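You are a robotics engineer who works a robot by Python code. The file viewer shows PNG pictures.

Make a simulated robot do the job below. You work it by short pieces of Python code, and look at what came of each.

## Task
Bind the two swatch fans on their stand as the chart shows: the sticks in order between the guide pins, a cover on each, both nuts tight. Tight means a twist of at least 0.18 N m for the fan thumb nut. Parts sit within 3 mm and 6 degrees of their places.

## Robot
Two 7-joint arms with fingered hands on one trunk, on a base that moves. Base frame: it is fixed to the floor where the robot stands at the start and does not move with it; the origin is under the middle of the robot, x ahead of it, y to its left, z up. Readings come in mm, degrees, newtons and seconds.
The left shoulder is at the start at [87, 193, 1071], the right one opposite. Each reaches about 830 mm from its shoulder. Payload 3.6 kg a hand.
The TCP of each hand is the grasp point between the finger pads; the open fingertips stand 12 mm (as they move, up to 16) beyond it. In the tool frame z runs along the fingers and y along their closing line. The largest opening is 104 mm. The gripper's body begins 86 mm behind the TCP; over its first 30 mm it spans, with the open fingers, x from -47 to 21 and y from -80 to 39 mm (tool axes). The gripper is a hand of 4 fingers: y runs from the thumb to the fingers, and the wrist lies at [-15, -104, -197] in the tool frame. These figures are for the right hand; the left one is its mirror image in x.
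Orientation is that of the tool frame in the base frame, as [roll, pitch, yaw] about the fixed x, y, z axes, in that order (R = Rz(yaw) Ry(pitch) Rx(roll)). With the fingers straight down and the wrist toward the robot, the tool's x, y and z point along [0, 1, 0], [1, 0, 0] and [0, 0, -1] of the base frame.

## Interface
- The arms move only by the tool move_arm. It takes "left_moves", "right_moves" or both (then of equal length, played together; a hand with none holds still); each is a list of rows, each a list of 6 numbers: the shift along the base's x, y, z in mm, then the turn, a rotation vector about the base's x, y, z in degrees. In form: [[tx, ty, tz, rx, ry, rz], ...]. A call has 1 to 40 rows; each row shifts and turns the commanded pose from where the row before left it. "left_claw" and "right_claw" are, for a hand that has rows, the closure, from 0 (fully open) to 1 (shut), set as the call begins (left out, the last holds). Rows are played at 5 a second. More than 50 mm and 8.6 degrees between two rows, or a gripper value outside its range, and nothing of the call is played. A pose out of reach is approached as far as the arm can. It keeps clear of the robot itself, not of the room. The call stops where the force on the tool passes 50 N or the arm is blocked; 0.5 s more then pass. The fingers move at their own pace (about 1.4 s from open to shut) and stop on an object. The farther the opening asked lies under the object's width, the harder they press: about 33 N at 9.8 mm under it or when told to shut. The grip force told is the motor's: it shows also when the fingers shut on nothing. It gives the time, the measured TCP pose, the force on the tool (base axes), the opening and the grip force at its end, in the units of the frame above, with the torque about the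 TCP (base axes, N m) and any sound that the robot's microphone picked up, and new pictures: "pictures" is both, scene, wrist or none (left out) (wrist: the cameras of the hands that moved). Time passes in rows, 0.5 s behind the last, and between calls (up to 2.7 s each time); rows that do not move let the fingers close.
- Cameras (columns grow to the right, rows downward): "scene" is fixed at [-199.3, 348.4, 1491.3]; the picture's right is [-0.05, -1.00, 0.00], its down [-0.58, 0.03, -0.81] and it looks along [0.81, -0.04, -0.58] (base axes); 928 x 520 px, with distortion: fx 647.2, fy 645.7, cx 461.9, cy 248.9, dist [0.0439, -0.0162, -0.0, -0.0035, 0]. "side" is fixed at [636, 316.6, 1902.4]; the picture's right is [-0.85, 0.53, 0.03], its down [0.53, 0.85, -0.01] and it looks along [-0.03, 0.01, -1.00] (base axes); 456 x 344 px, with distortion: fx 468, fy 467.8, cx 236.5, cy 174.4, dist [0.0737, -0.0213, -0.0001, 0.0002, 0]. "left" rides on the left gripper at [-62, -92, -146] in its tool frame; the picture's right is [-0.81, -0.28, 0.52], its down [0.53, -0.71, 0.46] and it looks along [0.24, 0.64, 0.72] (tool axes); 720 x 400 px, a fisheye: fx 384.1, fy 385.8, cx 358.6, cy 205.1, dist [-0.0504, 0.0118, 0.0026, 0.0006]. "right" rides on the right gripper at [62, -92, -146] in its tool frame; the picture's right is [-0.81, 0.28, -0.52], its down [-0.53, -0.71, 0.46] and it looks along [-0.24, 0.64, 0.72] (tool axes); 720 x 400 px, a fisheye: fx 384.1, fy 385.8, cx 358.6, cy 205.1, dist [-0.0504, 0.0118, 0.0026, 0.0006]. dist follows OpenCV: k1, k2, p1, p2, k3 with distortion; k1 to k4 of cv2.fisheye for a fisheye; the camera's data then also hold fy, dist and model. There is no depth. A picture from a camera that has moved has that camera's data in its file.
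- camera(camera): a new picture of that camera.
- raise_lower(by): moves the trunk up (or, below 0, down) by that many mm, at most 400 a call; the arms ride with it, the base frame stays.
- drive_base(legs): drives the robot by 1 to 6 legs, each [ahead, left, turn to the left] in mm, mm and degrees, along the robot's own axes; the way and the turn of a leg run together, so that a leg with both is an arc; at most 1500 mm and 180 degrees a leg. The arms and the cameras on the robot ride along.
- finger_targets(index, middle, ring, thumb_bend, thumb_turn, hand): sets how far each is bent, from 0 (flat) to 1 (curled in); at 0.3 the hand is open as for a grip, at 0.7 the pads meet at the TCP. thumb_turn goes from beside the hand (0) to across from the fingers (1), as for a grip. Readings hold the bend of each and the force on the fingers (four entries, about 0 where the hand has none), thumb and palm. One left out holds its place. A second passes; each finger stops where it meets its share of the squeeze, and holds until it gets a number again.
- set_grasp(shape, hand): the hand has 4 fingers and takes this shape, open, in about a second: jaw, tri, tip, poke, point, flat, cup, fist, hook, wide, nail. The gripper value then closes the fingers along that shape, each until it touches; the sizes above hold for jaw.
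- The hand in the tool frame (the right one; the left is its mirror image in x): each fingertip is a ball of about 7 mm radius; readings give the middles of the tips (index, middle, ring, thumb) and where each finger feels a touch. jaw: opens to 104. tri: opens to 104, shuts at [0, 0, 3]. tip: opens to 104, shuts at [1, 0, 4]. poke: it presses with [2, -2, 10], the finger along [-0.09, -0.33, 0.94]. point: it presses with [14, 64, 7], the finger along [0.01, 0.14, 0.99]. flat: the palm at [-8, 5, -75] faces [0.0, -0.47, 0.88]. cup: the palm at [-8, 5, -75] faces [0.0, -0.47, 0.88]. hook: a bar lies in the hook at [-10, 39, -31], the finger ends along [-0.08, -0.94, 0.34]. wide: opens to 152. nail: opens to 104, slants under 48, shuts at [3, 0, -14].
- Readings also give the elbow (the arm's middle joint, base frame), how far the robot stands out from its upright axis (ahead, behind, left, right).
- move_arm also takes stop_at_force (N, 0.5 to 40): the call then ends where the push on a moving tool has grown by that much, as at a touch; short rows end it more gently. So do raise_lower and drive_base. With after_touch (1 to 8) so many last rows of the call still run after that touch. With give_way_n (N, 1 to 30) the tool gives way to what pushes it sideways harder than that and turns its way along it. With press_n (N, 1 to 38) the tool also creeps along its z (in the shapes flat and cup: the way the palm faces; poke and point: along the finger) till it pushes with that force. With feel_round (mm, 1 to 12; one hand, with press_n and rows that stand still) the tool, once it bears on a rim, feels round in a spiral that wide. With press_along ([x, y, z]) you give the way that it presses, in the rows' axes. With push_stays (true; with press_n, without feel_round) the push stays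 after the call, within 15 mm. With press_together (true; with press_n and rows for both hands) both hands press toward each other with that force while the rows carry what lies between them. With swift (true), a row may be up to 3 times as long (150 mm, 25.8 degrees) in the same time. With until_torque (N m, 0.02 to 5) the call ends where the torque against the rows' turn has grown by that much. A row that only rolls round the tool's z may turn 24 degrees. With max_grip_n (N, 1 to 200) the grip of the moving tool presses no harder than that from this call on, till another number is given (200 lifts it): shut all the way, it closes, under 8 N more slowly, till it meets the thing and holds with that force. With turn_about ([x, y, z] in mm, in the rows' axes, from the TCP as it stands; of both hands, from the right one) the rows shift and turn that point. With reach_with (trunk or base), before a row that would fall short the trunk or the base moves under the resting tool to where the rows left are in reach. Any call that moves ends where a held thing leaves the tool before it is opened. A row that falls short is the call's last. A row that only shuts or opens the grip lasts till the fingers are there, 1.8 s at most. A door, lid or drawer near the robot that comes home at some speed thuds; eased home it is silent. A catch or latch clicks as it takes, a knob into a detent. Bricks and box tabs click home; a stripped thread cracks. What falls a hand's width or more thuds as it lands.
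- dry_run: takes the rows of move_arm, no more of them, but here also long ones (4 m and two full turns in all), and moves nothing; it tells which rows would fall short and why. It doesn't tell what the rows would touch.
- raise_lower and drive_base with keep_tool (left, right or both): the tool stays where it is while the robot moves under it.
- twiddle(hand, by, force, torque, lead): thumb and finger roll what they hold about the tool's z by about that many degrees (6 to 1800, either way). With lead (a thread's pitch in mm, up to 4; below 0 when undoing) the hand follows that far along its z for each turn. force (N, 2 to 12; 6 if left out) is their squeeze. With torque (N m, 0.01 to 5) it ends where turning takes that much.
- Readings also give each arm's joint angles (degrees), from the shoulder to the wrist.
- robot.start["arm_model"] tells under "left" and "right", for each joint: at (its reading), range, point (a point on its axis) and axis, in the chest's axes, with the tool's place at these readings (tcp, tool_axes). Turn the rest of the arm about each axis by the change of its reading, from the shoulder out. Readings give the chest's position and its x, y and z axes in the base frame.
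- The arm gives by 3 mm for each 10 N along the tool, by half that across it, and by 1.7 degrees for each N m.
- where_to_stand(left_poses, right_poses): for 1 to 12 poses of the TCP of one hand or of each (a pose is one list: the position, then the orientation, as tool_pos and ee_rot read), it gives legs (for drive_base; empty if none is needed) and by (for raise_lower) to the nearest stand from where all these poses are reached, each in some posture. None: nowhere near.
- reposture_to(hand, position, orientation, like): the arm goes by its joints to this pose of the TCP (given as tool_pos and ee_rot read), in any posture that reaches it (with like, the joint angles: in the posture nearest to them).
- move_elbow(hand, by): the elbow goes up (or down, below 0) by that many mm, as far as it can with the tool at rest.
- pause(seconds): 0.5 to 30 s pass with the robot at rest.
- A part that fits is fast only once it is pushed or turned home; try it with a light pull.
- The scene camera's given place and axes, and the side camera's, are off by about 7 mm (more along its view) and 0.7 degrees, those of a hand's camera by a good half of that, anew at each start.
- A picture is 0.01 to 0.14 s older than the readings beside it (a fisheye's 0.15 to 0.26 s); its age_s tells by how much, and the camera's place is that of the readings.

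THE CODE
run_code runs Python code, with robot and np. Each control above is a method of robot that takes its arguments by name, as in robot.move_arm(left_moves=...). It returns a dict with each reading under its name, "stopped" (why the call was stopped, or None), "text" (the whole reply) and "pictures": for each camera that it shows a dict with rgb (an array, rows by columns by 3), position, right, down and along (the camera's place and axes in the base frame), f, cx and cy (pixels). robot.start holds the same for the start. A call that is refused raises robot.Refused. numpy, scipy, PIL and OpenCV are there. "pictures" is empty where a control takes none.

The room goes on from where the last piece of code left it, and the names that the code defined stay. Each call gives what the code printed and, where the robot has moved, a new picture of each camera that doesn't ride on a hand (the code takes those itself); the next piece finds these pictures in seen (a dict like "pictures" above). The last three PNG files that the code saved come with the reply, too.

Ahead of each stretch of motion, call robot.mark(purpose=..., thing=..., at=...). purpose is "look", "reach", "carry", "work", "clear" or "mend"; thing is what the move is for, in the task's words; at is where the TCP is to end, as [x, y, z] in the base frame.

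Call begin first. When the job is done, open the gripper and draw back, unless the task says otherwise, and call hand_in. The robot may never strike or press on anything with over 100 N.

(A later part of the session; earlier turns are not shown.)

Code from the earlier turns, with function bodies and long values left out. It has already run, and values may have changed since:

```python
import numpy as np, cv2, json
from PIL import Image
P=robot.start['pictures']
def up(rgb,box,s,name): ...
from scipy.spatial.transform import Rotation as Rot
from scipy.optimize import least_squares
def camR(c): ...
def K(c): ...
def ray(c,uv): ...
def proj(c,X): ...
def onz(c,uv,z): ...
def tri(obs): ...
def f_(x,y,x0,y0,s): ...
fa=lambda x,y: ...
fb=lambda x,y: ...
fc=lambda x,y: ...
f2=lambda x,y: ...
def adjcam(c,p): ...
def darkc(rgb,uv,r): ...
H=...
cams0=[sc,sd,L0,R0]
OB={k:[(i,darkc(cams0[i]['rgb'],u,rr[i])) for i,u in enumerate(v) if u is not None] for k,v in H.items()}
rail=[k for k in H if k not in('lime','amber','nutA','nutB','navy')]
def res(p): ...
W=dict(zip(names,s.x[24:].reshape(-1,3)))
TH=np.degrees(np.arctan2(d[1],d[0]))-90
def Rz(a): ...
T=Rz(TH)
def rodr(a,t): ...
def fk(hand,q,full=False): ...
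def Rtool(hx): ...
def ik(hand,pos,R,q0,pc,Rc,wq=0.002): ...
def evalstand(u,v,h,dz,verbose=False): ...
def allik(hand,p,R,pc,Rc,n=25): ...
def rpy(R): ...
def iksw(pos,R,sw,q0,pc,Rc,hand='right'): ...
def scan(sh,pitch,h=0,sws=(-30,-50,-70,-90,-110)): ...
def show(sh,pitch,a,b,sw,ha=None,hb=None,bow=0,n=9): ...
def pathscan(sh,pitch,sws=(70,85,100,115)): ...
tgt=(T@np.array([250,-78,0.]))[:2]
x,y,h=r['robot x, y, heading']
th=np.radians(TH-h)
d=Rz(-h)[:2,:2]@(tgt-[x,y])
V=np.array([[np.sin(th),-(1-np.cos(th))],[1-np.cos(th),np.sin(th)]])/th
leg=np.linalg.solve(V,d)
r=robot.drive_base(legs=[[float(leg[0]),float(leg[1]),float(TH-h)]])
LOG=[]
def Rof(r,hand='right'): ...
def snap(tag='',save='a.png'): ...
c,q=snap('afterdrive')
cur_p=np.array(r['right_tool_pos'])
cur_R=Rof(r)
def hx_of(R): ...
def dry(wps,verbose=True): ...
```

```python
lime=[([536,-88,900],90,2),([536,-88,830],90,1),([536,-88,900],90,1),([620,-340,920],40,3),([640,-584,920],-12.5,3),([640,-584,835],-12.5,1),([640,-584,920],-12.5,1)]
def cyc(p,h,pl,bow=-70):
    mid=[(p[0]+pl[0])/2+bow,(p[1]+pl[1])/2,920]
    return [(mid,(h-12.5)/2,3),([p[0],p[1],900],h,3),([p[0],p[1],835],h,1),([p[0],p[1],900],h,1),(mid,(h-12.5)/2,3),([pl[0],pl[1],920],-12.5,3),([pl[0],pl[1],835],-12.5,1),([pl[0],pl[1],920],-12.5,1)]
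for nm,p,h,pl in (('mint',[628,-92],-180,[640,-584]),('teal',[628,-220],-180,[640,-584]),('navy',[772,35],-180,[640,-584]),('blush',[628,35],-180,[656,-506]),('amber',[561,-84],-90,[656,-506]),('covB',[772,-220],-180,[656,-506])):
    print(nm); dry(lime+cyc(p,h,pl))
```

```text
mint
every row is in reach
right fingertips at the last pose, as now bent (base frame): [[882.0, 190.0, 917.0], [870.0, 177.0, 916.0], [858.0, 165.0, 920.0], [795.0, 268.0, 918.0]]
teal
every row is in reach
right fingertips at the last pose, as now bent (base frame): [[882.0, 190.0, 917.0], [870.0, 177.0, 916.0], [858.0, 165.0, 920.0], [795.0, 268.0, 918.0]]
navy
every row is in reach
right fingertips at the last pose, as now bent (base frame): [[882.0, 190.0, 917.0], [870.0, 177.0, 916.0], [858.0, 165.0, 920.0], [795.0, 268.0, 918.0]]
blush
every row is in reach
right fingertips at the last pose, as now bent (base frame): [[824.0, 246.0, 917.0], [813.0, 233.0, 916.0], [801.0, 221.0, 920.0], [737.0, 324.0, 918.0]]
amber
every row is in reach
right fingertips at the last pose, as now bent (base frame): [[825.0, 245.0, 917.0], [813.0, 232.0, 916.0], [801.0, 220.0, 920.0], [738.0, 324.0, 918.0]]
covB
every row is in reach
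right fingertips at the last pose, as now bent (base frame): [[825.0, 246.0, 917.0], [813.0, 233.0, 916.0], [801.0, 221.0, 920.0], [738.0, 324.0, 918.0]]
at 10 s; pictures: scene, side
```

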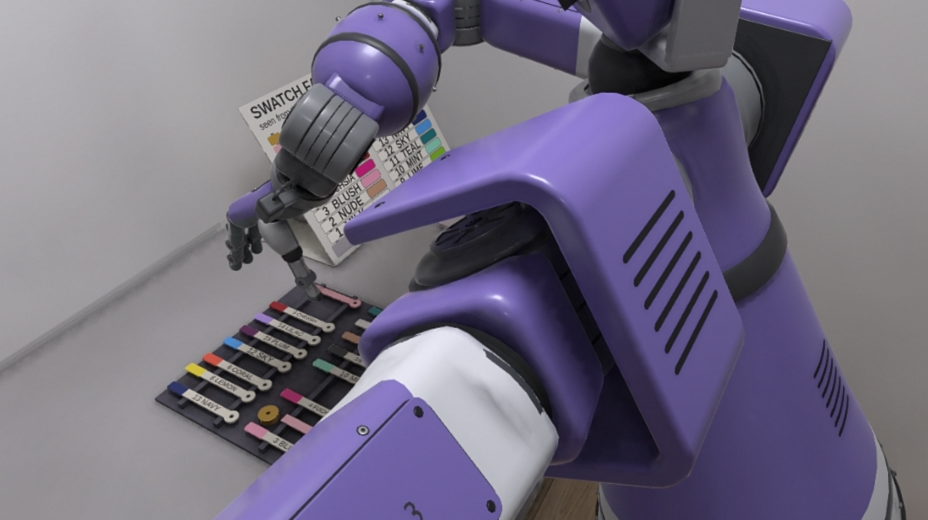

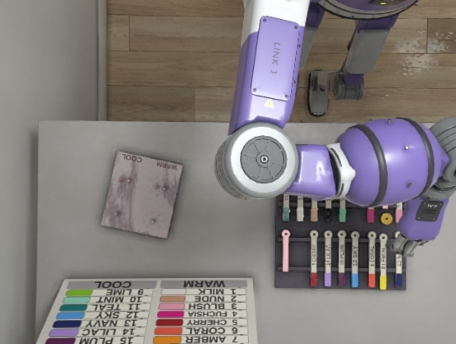

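```python
class St: pass
st=St(); st.p=T.T@cur_p; st.R=T.T@cur_R; st.h=hx_of(cur_R); st.r=r
def meas(r=None):
    r=r or st.r; R=T.T@Rof(r); return T.T@np.array(r['right_tool_pos']),R
def brief(r):
    p,R=meas(r); h=np.degrees(np.arctan2(R[1,0],R[0,0]))
    print('t',r['t'],'tcp',p.round(1),'hx %.1f'%h,'zaxis',np.degrees(R[:2,2]).round(2),'| cmd',st.p.round(1),'%.1f'%st.h,'| F',(T.T@np.array(r['right_ft_force'])).round(1),'M',(T.T@np.array(r['right_wrist_torque'])).round(2),'w',r['right_width'],'g',r['right_grasp_force'],'stop',r['stopped'])
    extra=[l for l in r['text'].split('\n') if not l.startswith(('left_','right_','t:','trunk','robot x','stands','chest','stops so'))]
    if extra: print('  ',extra)
def sync(r):
    st.p,st.R=meas(r); h=np.degrees(np.arctan2(st.R[1,0],st.R[0,0])); st.h=h+360*round((st.h-h)/360)
def mkrows(path):
    rows=[];p=st.p.copy();R=st.R.copy()
    for q in path:
        pn=np.array(q[0],float); Rn=Rtool(q[1]) if len(q)<3 else q[2]@Rtool(q[1])
        rows.append([float(a) for a in np.r_[T@(pn-p),T@np.degrees(Rot.from_matrix(Rn@R.T).as_rotvec())]]); p,R=pn,Rn
    return rows,p,R
def play(path,claw=None,quiet=False,**kw):
    rows,p,R=mkrows(path)
    if claw is not None: kw['right_claw']=float(claw)
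    r=robot.move_arm(right_moves=rows,**kw); st.r=r; st.p,st.R,st.h=p,R,path[-1][1]
    if r['stopped']: sync(r)
    if not quiet: brief(r)
    return r
from scipy.interpolate import CubicSpline, PchipInterpolator
def curve(wps,vmax=38,wmax=7.8,ease=True):
    # smooth path through waypoints [(pos,heading)], from the commanded pose
    Q=np.array([list(st.p)+[st.h]]+[list(p)+[h] for p,h in wps],float)
    cost=lambda D:np.maximum(np.linalg.norm(D[:,:3],axis=1)/vmax,abs(D[:,3])/wmax)
    s=np.r_[0,np.cumsum(np.maximum(cost(np.diff(Q,axis=0)),1e-3))]
    f=PchipInterpolator(s,Q); ss=np.linspace(0,s[-1],400); Z=f(ss); L=np.r_[0,np.cumsum(cost(np.diff(Z,axis=0))+1e-9)]
    if ease and L[-1]>1.5:
        n=int(np.ceil(L[-1]+1)); w=np.ones(n); w[0]=w[-1]=.5
    else: n=max(1,int(np.ceil(L[-1]))); w=np.ones(n)
    tt=np.cumsum(w)/w.sum()*L[-1]; Z=f(np.interp(tt,L,ss))
    return [(z[:3],z[3]) for z in Z]
def line(p,h=None,step=10):
    h=st.h if h is None else h; p=np.array(p,float); n=max(1,int(np.ceil(max(np.linalg.norm(p-st.p)/step,abs(h-st.h)/7.8))))
    return [(st.p+(p-st.p)*(i+1)/n,st.h+(h-st.h)*(i+1)/n) for i in range(n)]
def snap(tag='',save='a.png'):
    q=robot.camera(camera='right'); c=dict(q['pictures']['right']); c['tag']=tag
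    c['tp'],c['tR']=meas(); c['cmd']=(st.p.copy(),st.R.copy()); c['tips']=np.array(st.r['right_fingertips'])
    for k in('position','right','down','along'): c[k]=T.T@np.array(c[k])   # table frame
    LOG.append(c)
    if save: up(c['rgb'],(0,0,720,400),2,save)
    return c
c0=LOG[0]; c0['tp'],c0['tR']=meas(); c0['cmd']=(st.p.copy(),st.R.copy()); c0['tips']=np.array(r['right_fingertips'])
for k in('position','right','down','along'): c0[k]=T.T@np.array(c0[k])
WT={k:T.T@v for k,v in W.items()}
robot.mark(purpose='reach',thing='stick 9 LIME',at=[float(a) for a in T@np.array([536,-90,815])])
r=robot.set_grasp(shape='nail',hand='right'); st.r=r; brief(r); print(r['right_fingertips'],r['right_bend'])
r=play(curve([([536,-90,900],90)]),claw=0.76); print(r['right_fingertips'],r['right_bend'],r['right_joint angles'])
c=snap('lime_hover')
```

```text
t 11.4 tcp [ 662.8  -31.1 1047. ] hx 87.7 zaxis [-0.1  0. ] | cmd [ 662.8  -31.1 1047. ] 87.7 | F [-0.   0.4  0.5] M [ 0.01 -0.02  0.04] w 103.6 g 0.0 stop None
[[-0.3, 57.9, 2.7], [-8.0, -2.7, -43.5], [-24.1, -7.8, -50.5], [0.1, -58.5, 1.6]] [0.31, 0.9, 0.92, 0.3, 0.97]
t 13.3 tcp [535.2 -88.6 899.9] hx 89.8 zaxis [0.  0.2] | cmd [536. -90. 900.] 90.0 | F [ 0.4 -1.3 -0.5] M [-0.    0.02  0.02] w 25.5 g 0.1 stop None
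   ["right joints allow a turn about the tool's z of: [310.0, -20.0]"]
[[3.0, 18.4, -14.1], [-9.1, -3.5, -48.6], [-24.0, -7.1, -56.1], [2.8, -20.7, -14.9]] [0.72, 0.94, 0.95, 0.5, 1.0] [97.0, 13.7, -123.4, 135.2, -152.6, 96.9, -50.0]
at 13 s; pictures: scene, side, a.png
```

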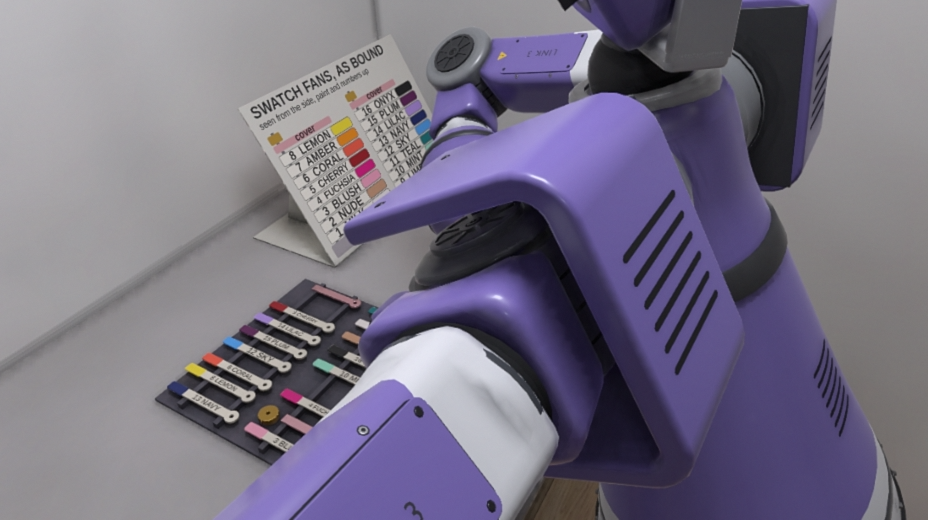

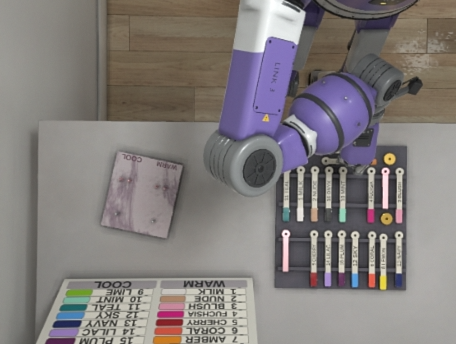

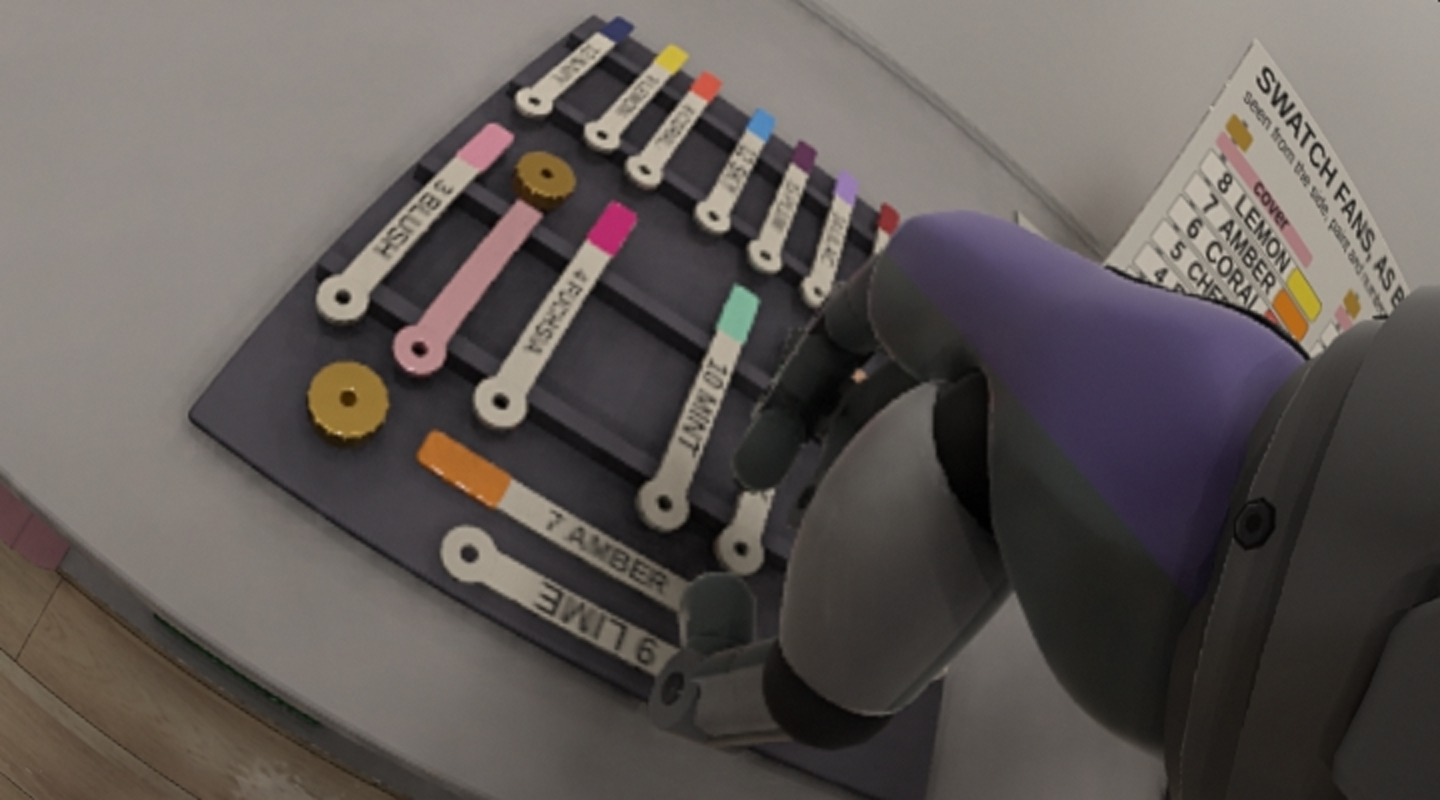

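```python
def rect(c,z,u0,u1,v0,v1,s=6,grid=None,interp=cv2.INTER_CUBIC):
    # top view: up = +u, left = +v
    us=u1-np.arange(int((u1-u0)*s))/s; vs=v1-np.arange(int((v1-v0)*s))/s
    U,V=np.meshgrid(us,vs,indexing='ij'); uv=proj(c,np.c_[U.ravel(),V.ravel(),np.full(U.size,z)]).astype(np.float32)
    im=cv2.remap(c['rgb'],uv[:,0].reshape(U.shape),uv[:,1].reshape(U.shape),interp)
    if grid:
        im=im.copy()
        for u in np.arange(np.ceil(u0/grid)*grid,u1,grid):
            y=int(round((u1-u)*s)); cv2.line(im,(0,y),(12,y),(255,255,0),1); cv2.putText(im,'%d'%u,(14,y+4),0,.4,(255,255,0),1)
            for v in np.arange(np.ceil(v0/grid)*grid,v1,grid): cv2.drawMarker(im,(int(round((v1-v)*s)),y),(0,255,255),cv2.MARKER_CROSS,5,1)
        for v in np.arange(np.ceil(v0/grid)*grid,v1,grid):
            x=int(round((v1-v)*s)); cv2.line(im,(x,0),(x,12),(255,255,0),1); cv2.putText(im,'%d'%v,(x-14,24),0,.4,(255,255,0),1)
    return im
Image.fromarray(rect(c,840.3,515,715,-140,60,6,10)).save('a.png')
up(c['rgb'],(140,160,420,380),5,'b.png')
```

```text
at 13 s; pictures: a.png, b.png
```

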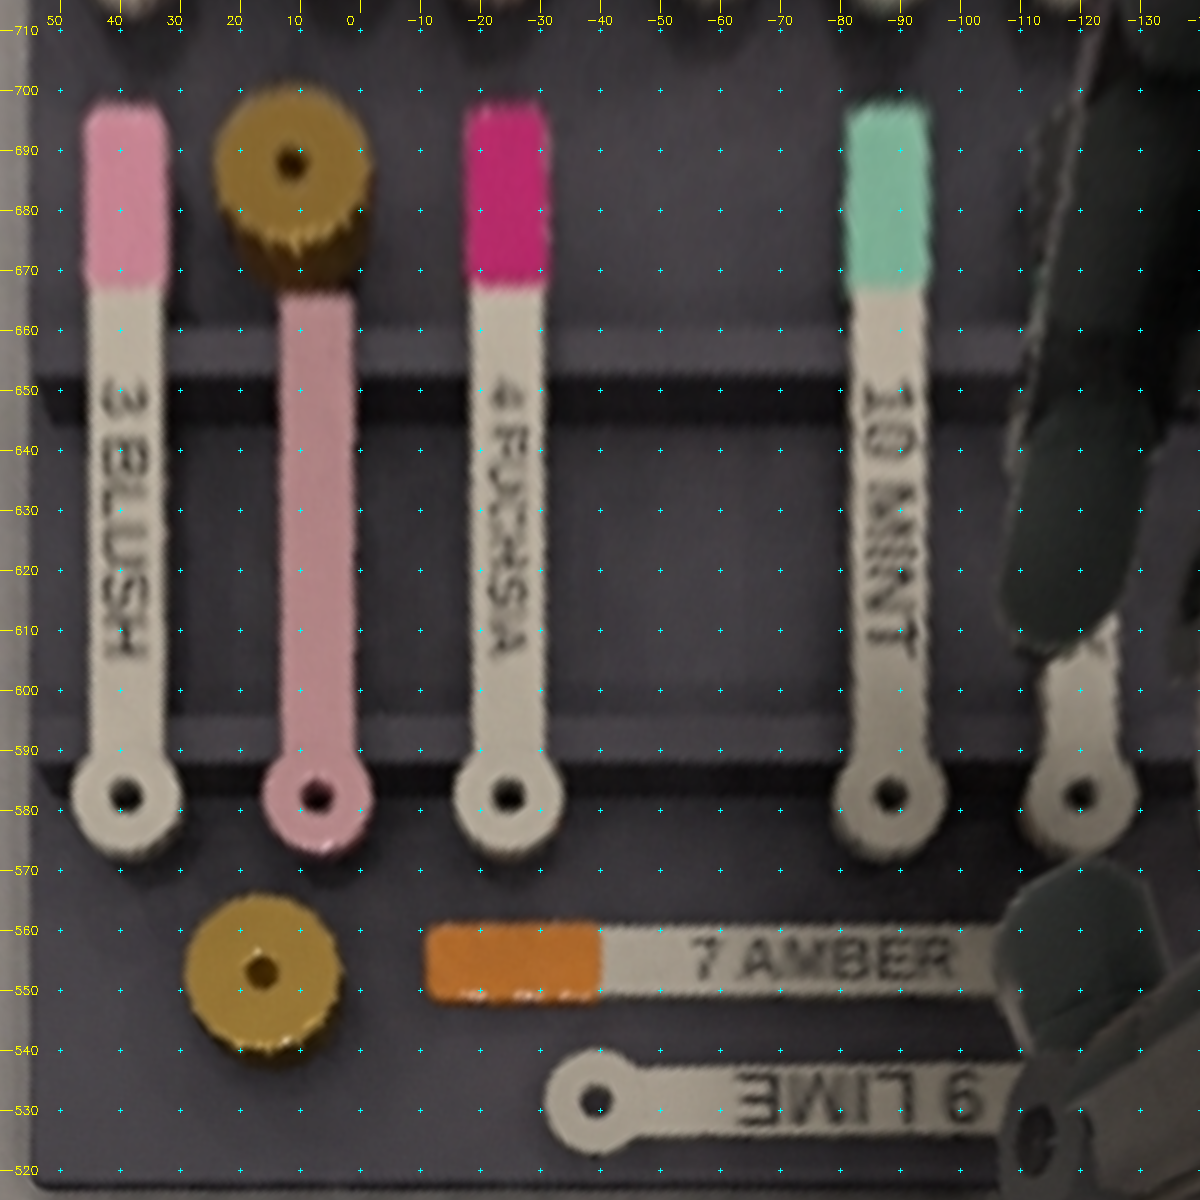

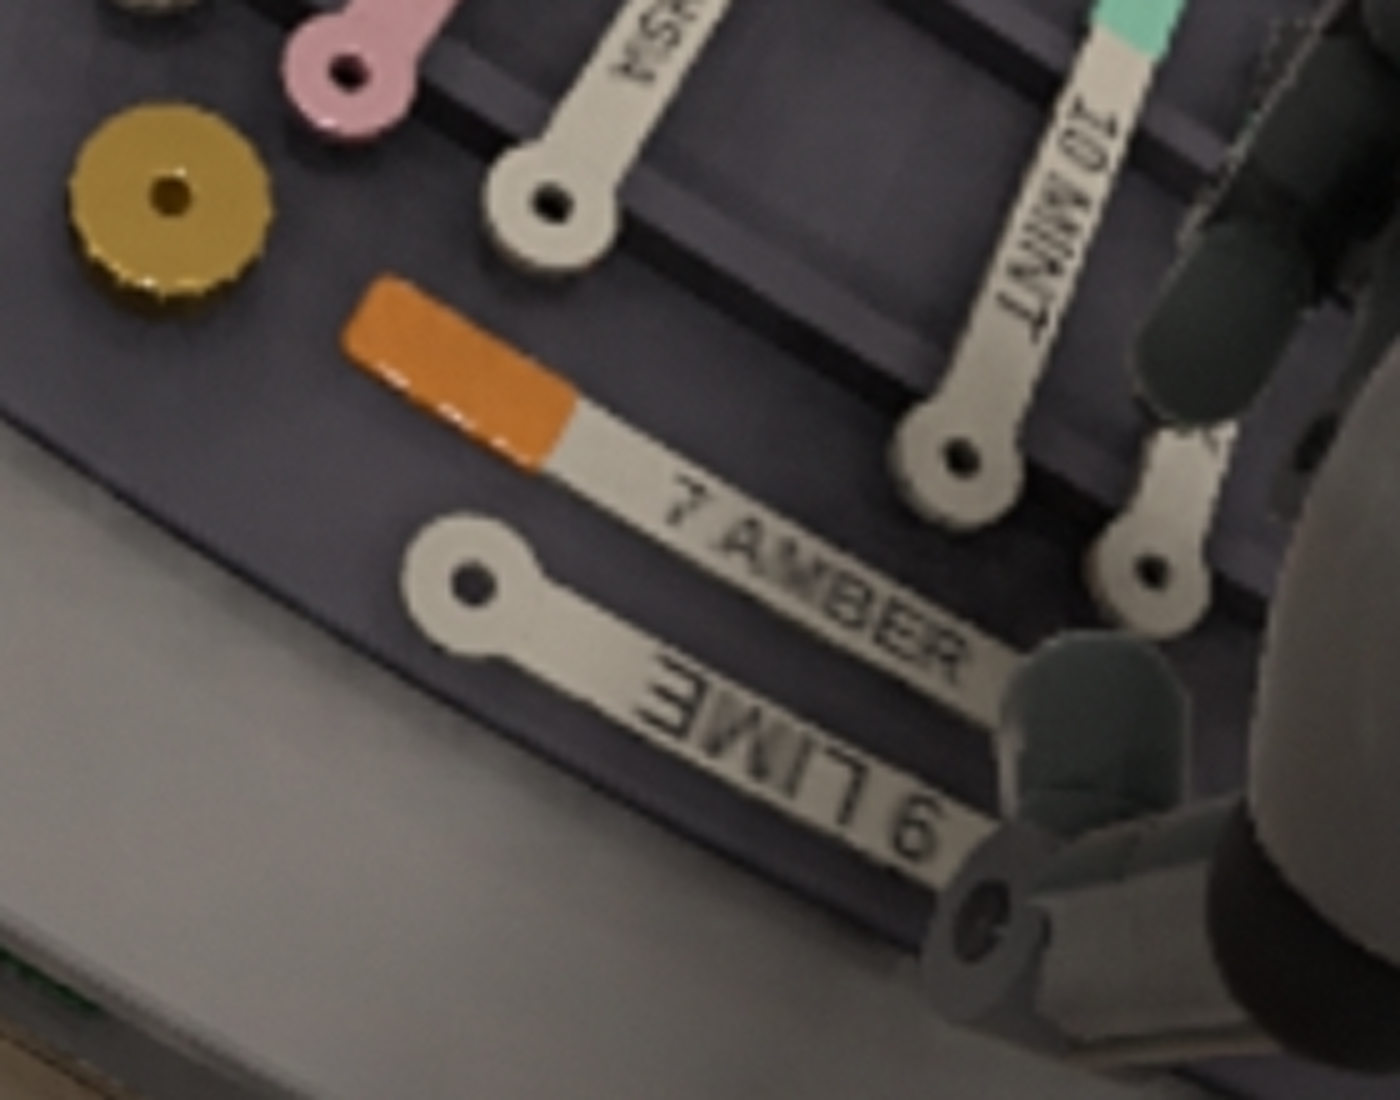

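```python
from scipy.ndimage import map_coordinates, gaussian_filter1d
def gray(c):
    if 'g' not in c: c['g']=c['rgb'].astype(float).max(2)*.5+c['rgb'].astype(float).mean(2)*.5
    return c['g']
def samp(c,X,img=None):
    uv=proj(c,X.reshape(-1,3)); return map_coordinates(gray(c) if img is None else img,[uv[:,1],uv[:,0]],order=3,mode='nearest').reshape(X.shape[:-1])
def circ(c,X,r0,pol=1,angs=None,win=1.6,Rp=np.eye(3),fixr=False):
    # circle on the plane through X with axes Rp; pol=1: brighter outside
    X=np.array(X,float); angs=np.radians(np.arange(0,360,10) if angs is None else np.array(angs)); D=np.c_[np.cos(angs),np.sin(angs)]; D3=D@Rp[:,:2].T; r=r0
    for it in range(3):
        rs=np.arange(max(.2,r0-win),r0+win,.05); I=samp(c,X+D3[:,None,:]*rs[None,:,None])
        G=pol*gaussian_filter1d(I,4,axis=1,order=1,mode='nearest'); k=G.argmax(1); w=G.max(1).clip(0); E=D*rs[k][:,None]; w=np.minimum(w/np.median(w+1e-9),1)
        f=lambda p:w*(np.linalg.norm(E-p[:2],axis=1)-(r0 if fixr else p[2]))
        s=least_squares(f,[0,0,r],loss='soft_l1',f_scale=.12); X=X+Rp[:,:2]@s.x[:2]; r=s.x[2]
    return X,r,float(np.sqrt(np.mean(s.fun**2)))
def findhole(c,X,search=7,Rp=np.eye(3)):
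    g=np.arange(-search,search+.1,.5); A,B=np.meshgrid(g,g,indexing='ij'); C=np.array(X,float)+A[...,None]*Rp[:,0]+B[...,None]*Rp[:,1]
    a=np.radians(np.arange(0,360,30)); D=np.c_[np.cos(a),np.sin(a)]@Rp[:,:2].T
    ring=samp(c,C[:,:,None,:]+D*5.5); inn=samp(c,C[:,:,None,:]+D[::2]*1.2)
    sc_=np.percentile(ring,15,axis=2)-inn.mean(2); i,j=np.unravel_index(sc_.argmax(),sc_.shape)
    X,r,e=circ(c,C[i,j],2.7,1,win=1.4,Rp=Rp); return X,r,e,sc_.max()
def addobs(c,keys,cam=None,search=7,verbose=True):
    cam=cam or c; c.setdefault('obs',{})
    for k in keys:
        uv=proj(cam,WT[k])
        if not(8<uv[0]<712 and 8<uv[1]<392): continue
        X,r,e,s_=findhole(cam,WT[k],search); ok=s_>30 and e<.3 and 2<r<3.4
        if verbose: print('  ',k,(X-WT[k]).round(2),'r %.2f e %.2f s %d'%(r,e,s_),'' if ok else 'REJ')
        if ok: c['obs'][k]=proj(cam,X)
addobs(LOG[0],['blush','navy','lemon','coral','sky','plum','lilac','nutB'])
addobs(LOG[1],['blush','covA','fuchsia','mint','onyx','navy','lemon','coral','sky','plum','nutA','nutB','lime'])
```

```text
blush [-0.88  3.43  0.  ] r 2.83 e 0.10 s 152 
   navy [-0.98  4.31  0.  ] r 2.54 e 0.15 s 154 
   lemon [-0.63  4.15  0.  ] r 2.55 e 0.13 s 148 
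   coral [-0.5   4.16  0.  ] r 2.35 e 0.17 s 126 
   sky [-0.24  4.36  0.  ] r 2.62 e 0.31 s 102 REJ
   plum [-0.58  4.08  0.  ] r 2.54 e 0.31 s 108 REJ
   lilac [-0.61  4.18  0.  ] r 2.34 e 0.39 s 114 REJ
   nutB [-0.88  3.91  0.  ] r 2.46 e 0.21 s 91 
   blush [-0.4   4.01  0.  ] r 2.74 e 0.11 s 150 
   covA [-0.53  4.03  0.  ] r 2.66 e 0.17 s 139 
   fuchsia [-0.49  3.76  0.  ] r 2.75 e 0.19 s 152 
   mint [-0.41  3.77  0.  ] r 2.75 e 0.17 s 101 
   onyx [-0.33  4.12  0.  ] r 2.64 e 0.19 s 87 
   navy [-0.88  4.39  0.  ] r 2.70 e 0.29 s 134 
   lemon [-0.95  4.62  0.  ] r 2.54 e 0.24 s 138 
   coral [-0.08  4.42  0.  ] r 2.67 e 0.27 s 126 
   sky [-0.45  4.62  0.  ] r 2.41 e 0.34 s 128 REJ
   plum [-0.32  4.89  0.  ] r 2.82 e 0.25 s 117 
   nutA [-0.68  3.97  0.  ] r 2.71 e 0.08 s 79 
   nutB [-0.67  4.4   0.  ] r 2.44 e 0.15 s 79 
   lime [-0.7   3.62  0.  ] r 2.81 e 0.09 s 116
at 13 s; pictures: none, as the robot has not moved
```

```python
def overlay(c,cam,box,s,pts3=(),balls=(),name=None,gain=1.0):
    x0,y0,x1,y1=box; im=cv2.resize(np.clip(c['rgb'][y0:y1,x0:x1].astype(float)*gain,0,255).astype(np.uint8),None,fx=s,fy=s,interpolation=cv2.INTER_CUBIC)
    tp=lambda X:((proj(cam,X)-[x0,y0]+.5)*s-.5)
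    for X,r_ in balls:
        d=X-cam['position']; d/=np.linalg.norm(d); a=np.cross(d,[1,0,0]); a/=np.linalg.norm(a); b=np.cross(d,a); t=np.linspace(0,2*np.pi,40)
        for q in tp(X+r_*(np.cos(t)[:,None]*a+np.sin(t)[:,None]*b)): cv2.circle(im,(int(round(q[0])),int(round(q[1]))),1,(0,255,0),-1)
    for X in pts3:
        for q in tp(np.array(X).reshape(-1,3)): cv2.circle(im,(int(round(q[0])),int(round(q[1]))),1,(255,0,0),-1)
    if name: Image.fromarray(im).save(name)
    return im
ims=[]
for c in LOG[:2]:
    B=[(c['tp']+c['tR']@t,7) for t in c['tips']]
    ims.append(overlay(c,c,(280,130,450,400),4,balls=B,gain=1.8))
Image.fromarray(np.hstack(ims)).save('a.png')
for c in LOG: print(c['tR'].T@(c['position']-c['tp']),(camR(c)@c['tR']).round(4).tolist())
```

```text
[  64.22  -92.01 -145.34] [[-0.81, 0.2747, -0.518], [-0.5338, -0.711, 0.4577], [-0.2426, 0.6473, 0.7226]]
[  63.02  -90.51 -147.68] [[-0.8113, 0.2757, -0.5155], [-0.533, -0.7111, 0.4585], [-0.2402, 0.6467, 0.7239]]
at 13 s; pictures: a.png
```

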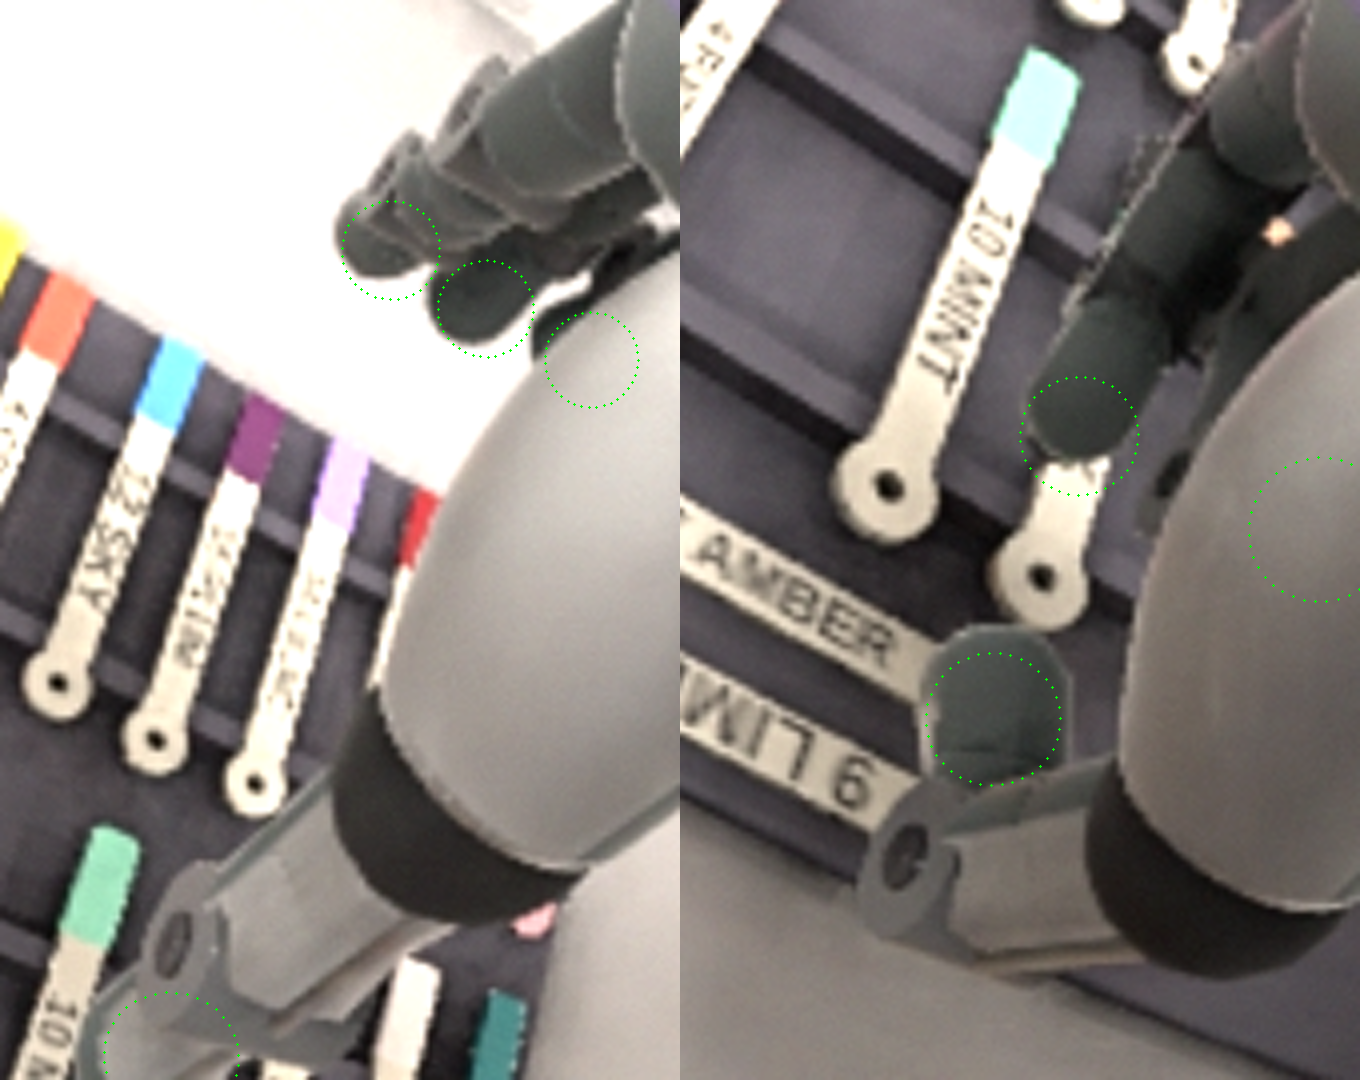

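```python
c2=snap('lime_hover2',None); c3=snap('lime_hover3',None)
for c in (LOG[1],c2,c3): print(c['position'],c['tR'].T@(c['position']-c['tp']),c['age_s'])
av=(LOG[1]['rgb'].astype(float)+c2['rgb']+c3['rgb'])/3
print(np.abs(LOG[1]['rgb'].astype(float)-c2['rgb']).mean(),np.abs(c3['rgb'].astype(float)-c2['rgb']).mean())
g=(np.clip(av/140,0,1)**.7*255).astype(np.uint8)
up(g,(315,190,425,380),6,'a.png')
LOG.pop();LOG.pop()
```

```text
[ 444.93  -25.79 1047.8 ] [  63.02  -90.51 -147.68] 0.17
[ 444.93  -25.79 1047.8 ] [  63.02  -90.51 -147.68] 0.17
[ 444.93  -25.79 1047.8 ] [  63.02  -90.51 -147.68] 0.17
6.054505787037037 2.18790625
at 13 s; pictures: a.png
```

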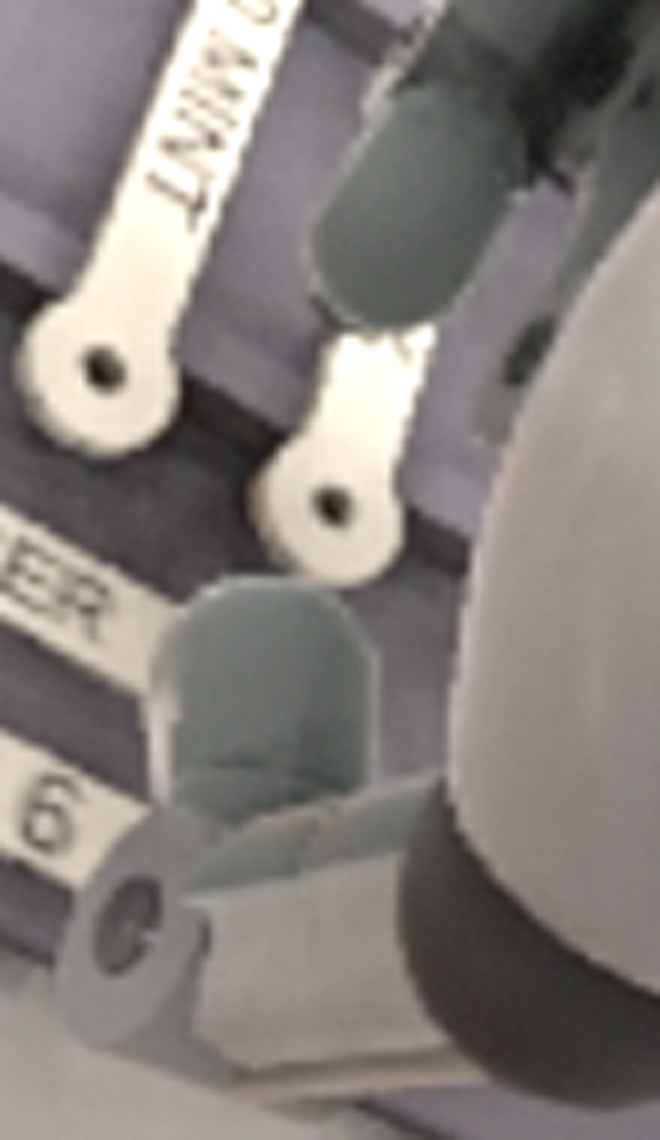

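```python
ks=['blush','covA','fuchsia','mint','onyx','navy','lemon','coral','plum','nutA','nutB','lime']
addobs(c2,ks,verbose=False); addobs(c3,ks,verbose=False)
for k in ks:
    if all(k in c['obs'] for c in (LOG[1],c2,c3)): print(k,LOG[1]['obs'][k],c2['obs'][k]-LOG[1]['obs'][k],c3['obs'][k]-c2['obs'][k])
print(LOG[1]['rgb'].mean(),c2['rgb'].mean(),c3['rgb'].mean())
for h in('right','left'):
    R=Rof(robot.start,h); print(R.T@(P[h]['position']-robot.start[h+'_tool_pos']),(camR(P[h])@R).round(4).tolist())
q=robot.camera(camera='left'); print(q['text'],q['taken']); cl=q['pictures']['left']; R=Rof(st.r,'left'); print(R.T@(cl['position']-st.r['left_tool_pos']),(camR(cl)@R).round(4).tolist())
up(cl['rgb'],(0,0,720,400),2,'a.png')
```

```text
blush [171.07 148.1 ] [ 0. -0.] [0.   0.02]
covA [209.32 173.89] [0.03 0.02] [-0.01 -0.  ]
fuchsia [250.14 200.36] [-0.   -0.01] [ 0.03 -0.  ]
mint [331.94 251.16] [0.02 0.04] [ 0.   -0.04]
onyx [370.08 273.86] [-0.02 -0.01] [0.1  0.05]
navy [266.78  50.21] [0.01 0.01] [-0.02  0.  ]
lemon [300.47  67.27] [-0.    0.03] [ 0.   -0.04]
coral [322.1   84.56] [-0.02  0.02] [-0.03 -0.02]
plum [382.21 127.24] [ 0.   -0.01] [ 0.   -0.01]
nutA [173.63 198.75] [0.   0.02] [-0.01 -0.02]
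nutB [272.96  86.44] [-0.02 -0.  ] [-0.02  0.01]
lime [234.21 276.44] [ 0.   -0.05] [-0.01  0.05]
90.44927662037037 96.50164814814815 94.37290856481482
[  62.44  -93.4  -146.21] [[-0.812, 0.2758, -0.5143], [-0.5315, -0.7136, 0.4564], [-0.2411, 0.644, 0.7261]]
[ -64.32  -93.49 -146.69] [[-0.8107, -0.2732, 0.5178], [0.5316, -0.7141, 0.4554], [0.2454, 0.6445, 0.7242]]
taken 
[ -61.26  -92.87 -145.42] [[-0.8092, -0.2762, 0.5186], [0.5349, -0.7115, 0.4558], [0.2431, 0.6462, 0.7234]]
at 13 s; pictures: a.png
```

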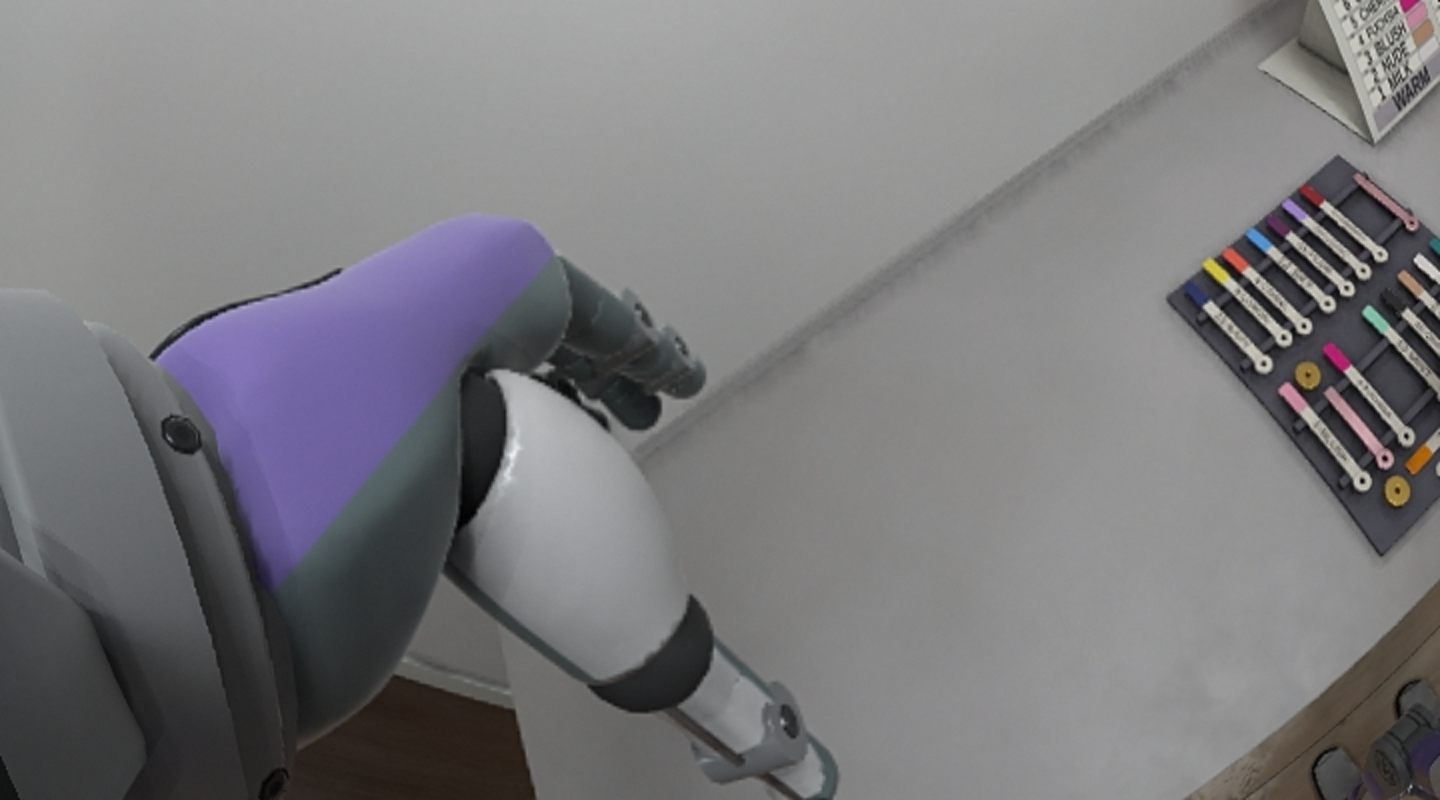

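```python
M0p=np.array([62.,-92,-146]); M0R=camR({'right':[-0.8106,0.2756,-0.5167],'down':[-0.533,-0.7122,0.4568],'along':[-0.2421,0.6457,0.7242]}) # cam axes (rows) in tool frame
RV=lambda v:Rot.from_rotvec(np.radians(v)).as_matrix()
def mkcam(c,tp,tR,dl):
    R=(M0R@RV(dl[3:]).T)@tR.T
    o={k:c[k] for k in('f','fy','cx','cy','dist','model','rgb')}; o['g']=gray(c)
    o['position']=tp+tR@(M0p+dl[:3]); o['right'],o['down'],o['along']=R; o['tp']=tp;o['tR']=tR; return o
def prior_pose(c):
    Rk=camR(c).T@M0R; pk=c['position']-c['tR']@M0p
    Rm=Rot.from_matrix([c['tR'],Rk]).mean([.65,.35]).as_matrix()
    return .72*c['tp']+.28*pk,Rm
# the start picture of the right camera, in the table frame
cs=dict(P['right']); cs['tag']='start'; cs['tp']=T.T@np.array(robot.start['right_tool_pos']); cs['tR']=T.T@Rof(robot.start); cs['tips']=np.array(robot.start['right_fingertips'])
for k in('position','right','down','along'): cs[k]=T.T@np.array(cs[k])
cs['obs']={k:u for k in OB for i,u in OB[k] if i==3}
FIX=[]
for i in range(3):
    c=dict(cams0[i]); 
    for k in('position','right','down','along'): c[k]=T.T@np.array(c[k])
    c['obs']={k:u for k in OB for j,u in OB[k] if j==i}; FIX.append(c)
TIPOBS=[(LOG[1]['tips'][0],(379.0,232.2)),(LOG[1]['tips'][3],(359.3,303.0)),(LOG[0]['tips'][0],(374.1,188.4)),(LOG[0]['tips'][1],(397.6,205.1))]
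DL=np.zeros(6)
def BA(imgs,fixed=True,extra=None,verbose=True):
    global DL
    allc=(FIX if fixed else [])+imgs; cnt={}
    for c in allc:
        for k in c.get('obs',{}): cnt[k]=cnt.get(k,0)+1
    nm=[k for k in cnt if cnt[k]>1]; ix={k:i for i,k in enumerate(nm)}; nf=len(allc)-len(imgs); n=len(allc)
    pp=[prior_pose(c) for c in imgs]
    OI=[([ix[k] for k in c['obs'] if k in ix],np.array([c['obs'][k] for k in c['obs'] if k in ix]).reshape(-1,2),np.array([(.25 if k in H else .7) for k in c['obs'] if k in ix])) for c in allc]
    def cams(p):
        o=[]
        for i,c in enumerate(allc):
            e=p[6+6*i:12+6*i]
            o.append(adjcam(c,e) if i<nf else mkcam(c,pp[i-nf][0]+e[:3],RV(e[3:])@pp[i-nf][1],p[:6]))
        return o
    rl=[ix[k] for k in rail if k in ix]
    def res(p):
        X=p[6+6*n:].reshape(-1,3); r=[p[:3]/2.5,p[3:6]/.25]
        for i,cm in enumerate(cams(p)):
            e=p[6+6*i:12+6*i]; ii,uv,sg=OI[i]
            if len(ii): r.append(((proj(cm,X[ii])-uv)/sg[:,None]).ravel())
            r+= [e[:3]/(4.5 if i<2 else 2.5),e[3:]/(.45 if i<2 else .3)] if i<nf else [e[:3]/.55,e[3:]/.1]
        cm=mkcam(imgs[0],np.zeros(3),np.eye(3),p[:6])
        for t,uv in TIPOBS: r.append((proj(cm,t)-uv)/1.5)
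        if rl: r.append((X[rl,2]-X[rl,2].mean())/.15)
        if extra: r.append(extra(dict(zip(nm,X))))
        return np.concatenate(r)
    s=least_squares(res,np.r_[DL,np.zeros(6*n),np.array([WT[k] for k in nm]).ravel()],loss='soft_l1',x_scale='jac',max_nfev=40)
    DL=s.x[:6]; WT.update(dict(zip(nm,s.x[6+6*n:].reshape(-1,3))))
    for c,cm in zip(allc,cams(s.x)): c['cam']=cm
    cov=np.linalg.pinv(s.jac.T@s.jac)
    if verbose:
        print('delta',DL,'sd',np.sqrt(np.diag(cov)[:6]),'rms',np.sqrt(np.mean(s.fun**2)))
        for i,c in enumerate(allc): print('  ',c.get('tag',i),s.x[6+6*i:12+6*i])
    return s
s=BA([cs]+LOG)
for k in ('lime','amber','mint','blush','navy','teal','nutA','postCt','postCb','postWt','postWb','traycorner','tabcorner'): print(k,WT[k])
print(LOG[1]['cam']['tp'])
```

```text
delta [-0.6   0.42  1.16 -0.07 -0.02  0.04] sd [0.76 0.9  1.18 0.11 0.12 0.12] rms 0.41355512940563843
   0 [-10.01   4.51   7.31   0.78  -0.76   0.63]
   1 [ 0.42  1.91 -7.11 -0.02 -0.02  0.3 ]
   2 [-0.4   1.48 -0.42  0.12  0.05 -0.26]
   start [-0.09  0.06  0.02  0.02 -0.01  0.04]
   afterdrive [ 0.07  0.18 -0.21  0.02  0.   -0.04]
   lime_hover [ 0.09 -0.51  0.21 -0.04 -0.02 -0.  ]
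lime [535.58 -42.5  827.24]
amber [ 560.79 -128.55  827.15]
mint [582.64 -91.3  837.27]
blush [582.37  36.7  837.3 ]
navy [726.55  36.76 836.94]
teal [ 582.97 -219.08  837.29]
nutA [553.56  14.29 836.03]
postCt [ 684.91 -592.35  871.49]
postCb [ 686.99 -596.43  829.32]
postWt [ 700.54 -514.27  870.38]
postWb [ 703.23 -517.77  829.03]
traycorner [ 523.61 -240.46  822.7 ]
tabcorner [ 482.53 -780.42  814.28]
[535.73 -88.84 900.58]
at 13 s; pictures: none, as the robot has not moved
```

```python
ct=mkcam(LOG[1],np.zeros(3),np.eye(3),DL)
def onx(c,uv,x):
    d=ray(c,uv); p=c['position']; return p+d*(x-p[0])/d[0]
for nm,uv,xs in (('mid knuckle',(403,249),(0,-3,-6)),('mid knuckle low',(396,263),(0,-3,-6)),('thumb DIP',(336,344),(10,13,16)),('index DIP',(379,203),(9,12)),('index PIP',(403,166),(10,13))):
    print(nm,[onx(ct,uv,x).round(1) for x in xs])
cm=LOG[1]['cam']; Image.fromarray(rect(cm,827.2,510,580,-130,0,10,5)).save('a.png')
```

```text
mid knuckle [array([  0. ,   0.3, -34.7]), array([ -3. ,   4.8, -29.3]), array([ -6. ,   9.2, -23.9])]
mid knuckle low [array([ -0. ,  -5.6, -32. ]), array([ -3. ,  -1.4, -26.5]), array([ -6. ,   2.8, -21. ])]
thumb DIP [array([ 10. , -44.8, -23.9]), array([ 13. , -47.6, -30.9]), array([ 16. , -50.3, -38. ])]
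index DIP [array([  9. ,  31.5, -16.5]), array([ 12. ,  24.4, -23.8])]
index PIP [array([ 10. ,  44.9, -32.9]), array([ 13. ,  36.9, -39.4])]
at 13 s; pictures: a.png
```

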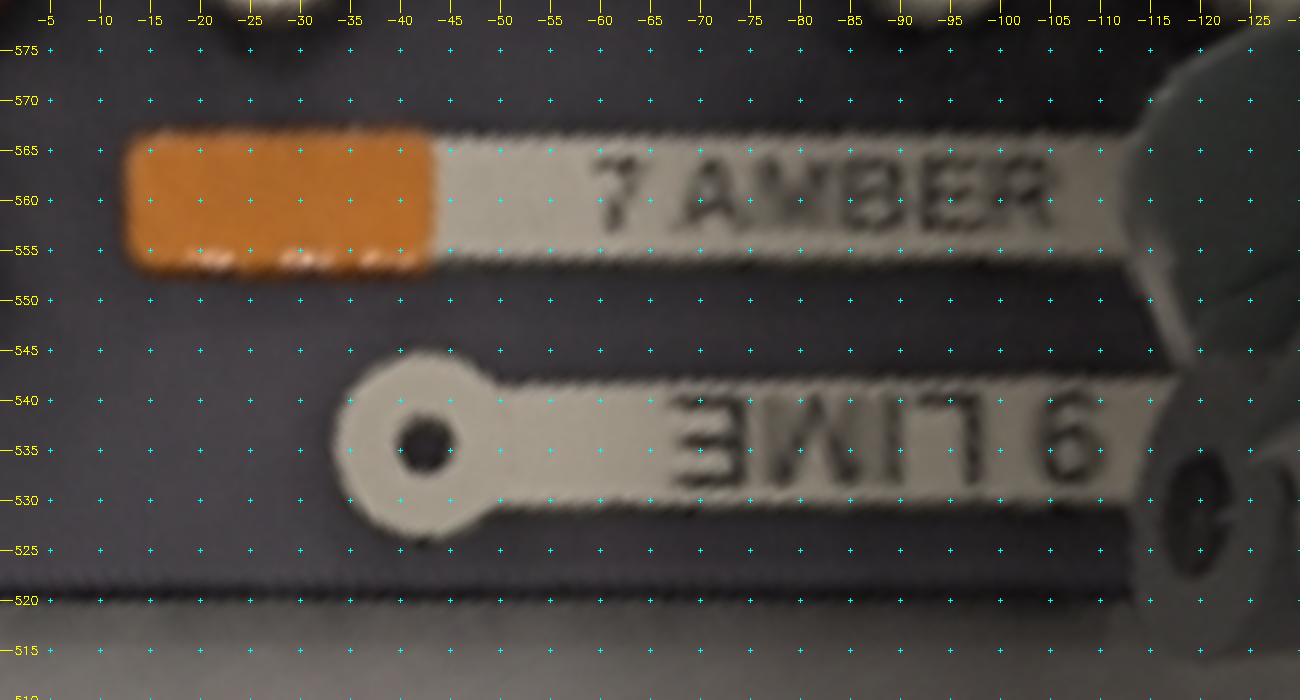

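```python
robot.mark(purpose='reach',thing='stick 9 LIME',at=[float(a) for a in T@np.array([532.8,-73.4,817])])
r=play(curve([([533.5,-76,860],90.5),([532.8,-73.4,826],90.5)],vmax=25),claw=0.80); print(r['right_fingertips'],r['right_bend'])
c=snap('lime_low')
cm=mkcam(c,*prior_pose(c),DL); addobs(c,['blush','covA','fuchsia','mint','navy','lemon','coral','sky','nutA','nutB','lime'],cm)
s=BA([cs]+LOG); cm=c['cam']; print(cm['tp'],'lime in tool',cm['tR'].T@(WT['lime']-cm['tp']))
overlay(c,cm,(230,170,450,380),5,balls=[(cm['tp']+cm['tR']@t,7) for t in c['tips'][[0,3]]],name='b.png',gain=1.5);
```

```text
t 14.7 tcp [534.5 -71.8 824.3] hx 90.5 zaxis [0.1 0.2] | cmd [532.8 -73.4 826. ] 90.5 | F [ 1.2  0.7 -0.2] M [-0.03  0.01 -0.02] w 20.3 g 0.1 stop None
   ["right joints allow a turn about the tool's z of: [310.0, -10.0]"]
[[3.7, 16.3, -12.8], [-8.8, -4.0, -47.5], [-25.0, -6.9, -55.5], [2.1, -18.1, -15.0]] [0.72, 0.93, 0.95, 0.5, 1.0]
   blush [-0.89 -0.26  0.  ] r 2.78 e 0.11 s 147 
   covA [-0.97  0.18  0.  ] r 2.69 e 0.14 s 137 
   fuchsia [-0.92  0.77  0.  ] r 2.70 e 0.20 s 145 
   mint [ 0.36 -0.59  0.  ] r 2.15 e 0.55 s 5 REJ
   lemon [-3.57  0.28  0.  ] r 2.77 e 0.32 s 116 REJ
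   coral [-3.11  1.18  0.  ] r 2.65 e 0.32 s 118 REJ
   sky [-3.21  1.34  0.  ] r 2.56 e 0.25 s 117 
   nutA [-0.4  -0.07  0.  ] r 2.65 e 0.12 s 96 
   nutB [-2.59  0.36  0.  ] r 2.43 e 0.32 s 70 REJ
   lime [-0.03  0.76  0.  ] r 2.80 e 0.12 s 106 
delta [-0.61  0.37  1.35 -0.12 -0.02  0.06] sd [0.74 0.89 1.18 0.1  0.11 0.13] rms 0.43595526645612687
   0 [-10.36   5.6    7.61   0.77  -0.77   0.63]
   1 [ 0.85  1.64 -5.41 -0.04 -0.04  0.3 ]
   2 [-0.14  1.81 -0.56  0.1   0.02 -0.25]
   start [-0.11  0.05 -0.07  0.03  0.01  0.04]
   afterdrive [ 0.34  0.36 -0.21  0.04 -0.03 -0.03]
   lime_hover [ 0.37 -0.36 -0.21 -0.06  0.01  0.  ]
   lime_low [-0.69 -0.21  1.04  0.01 -0.03 -0.02]
[533.41 -71.45 825.3 ] lime in tool [29.01  2.99 -0.89]
at 15 s; pictures: scene, side, a.png, b.png
```

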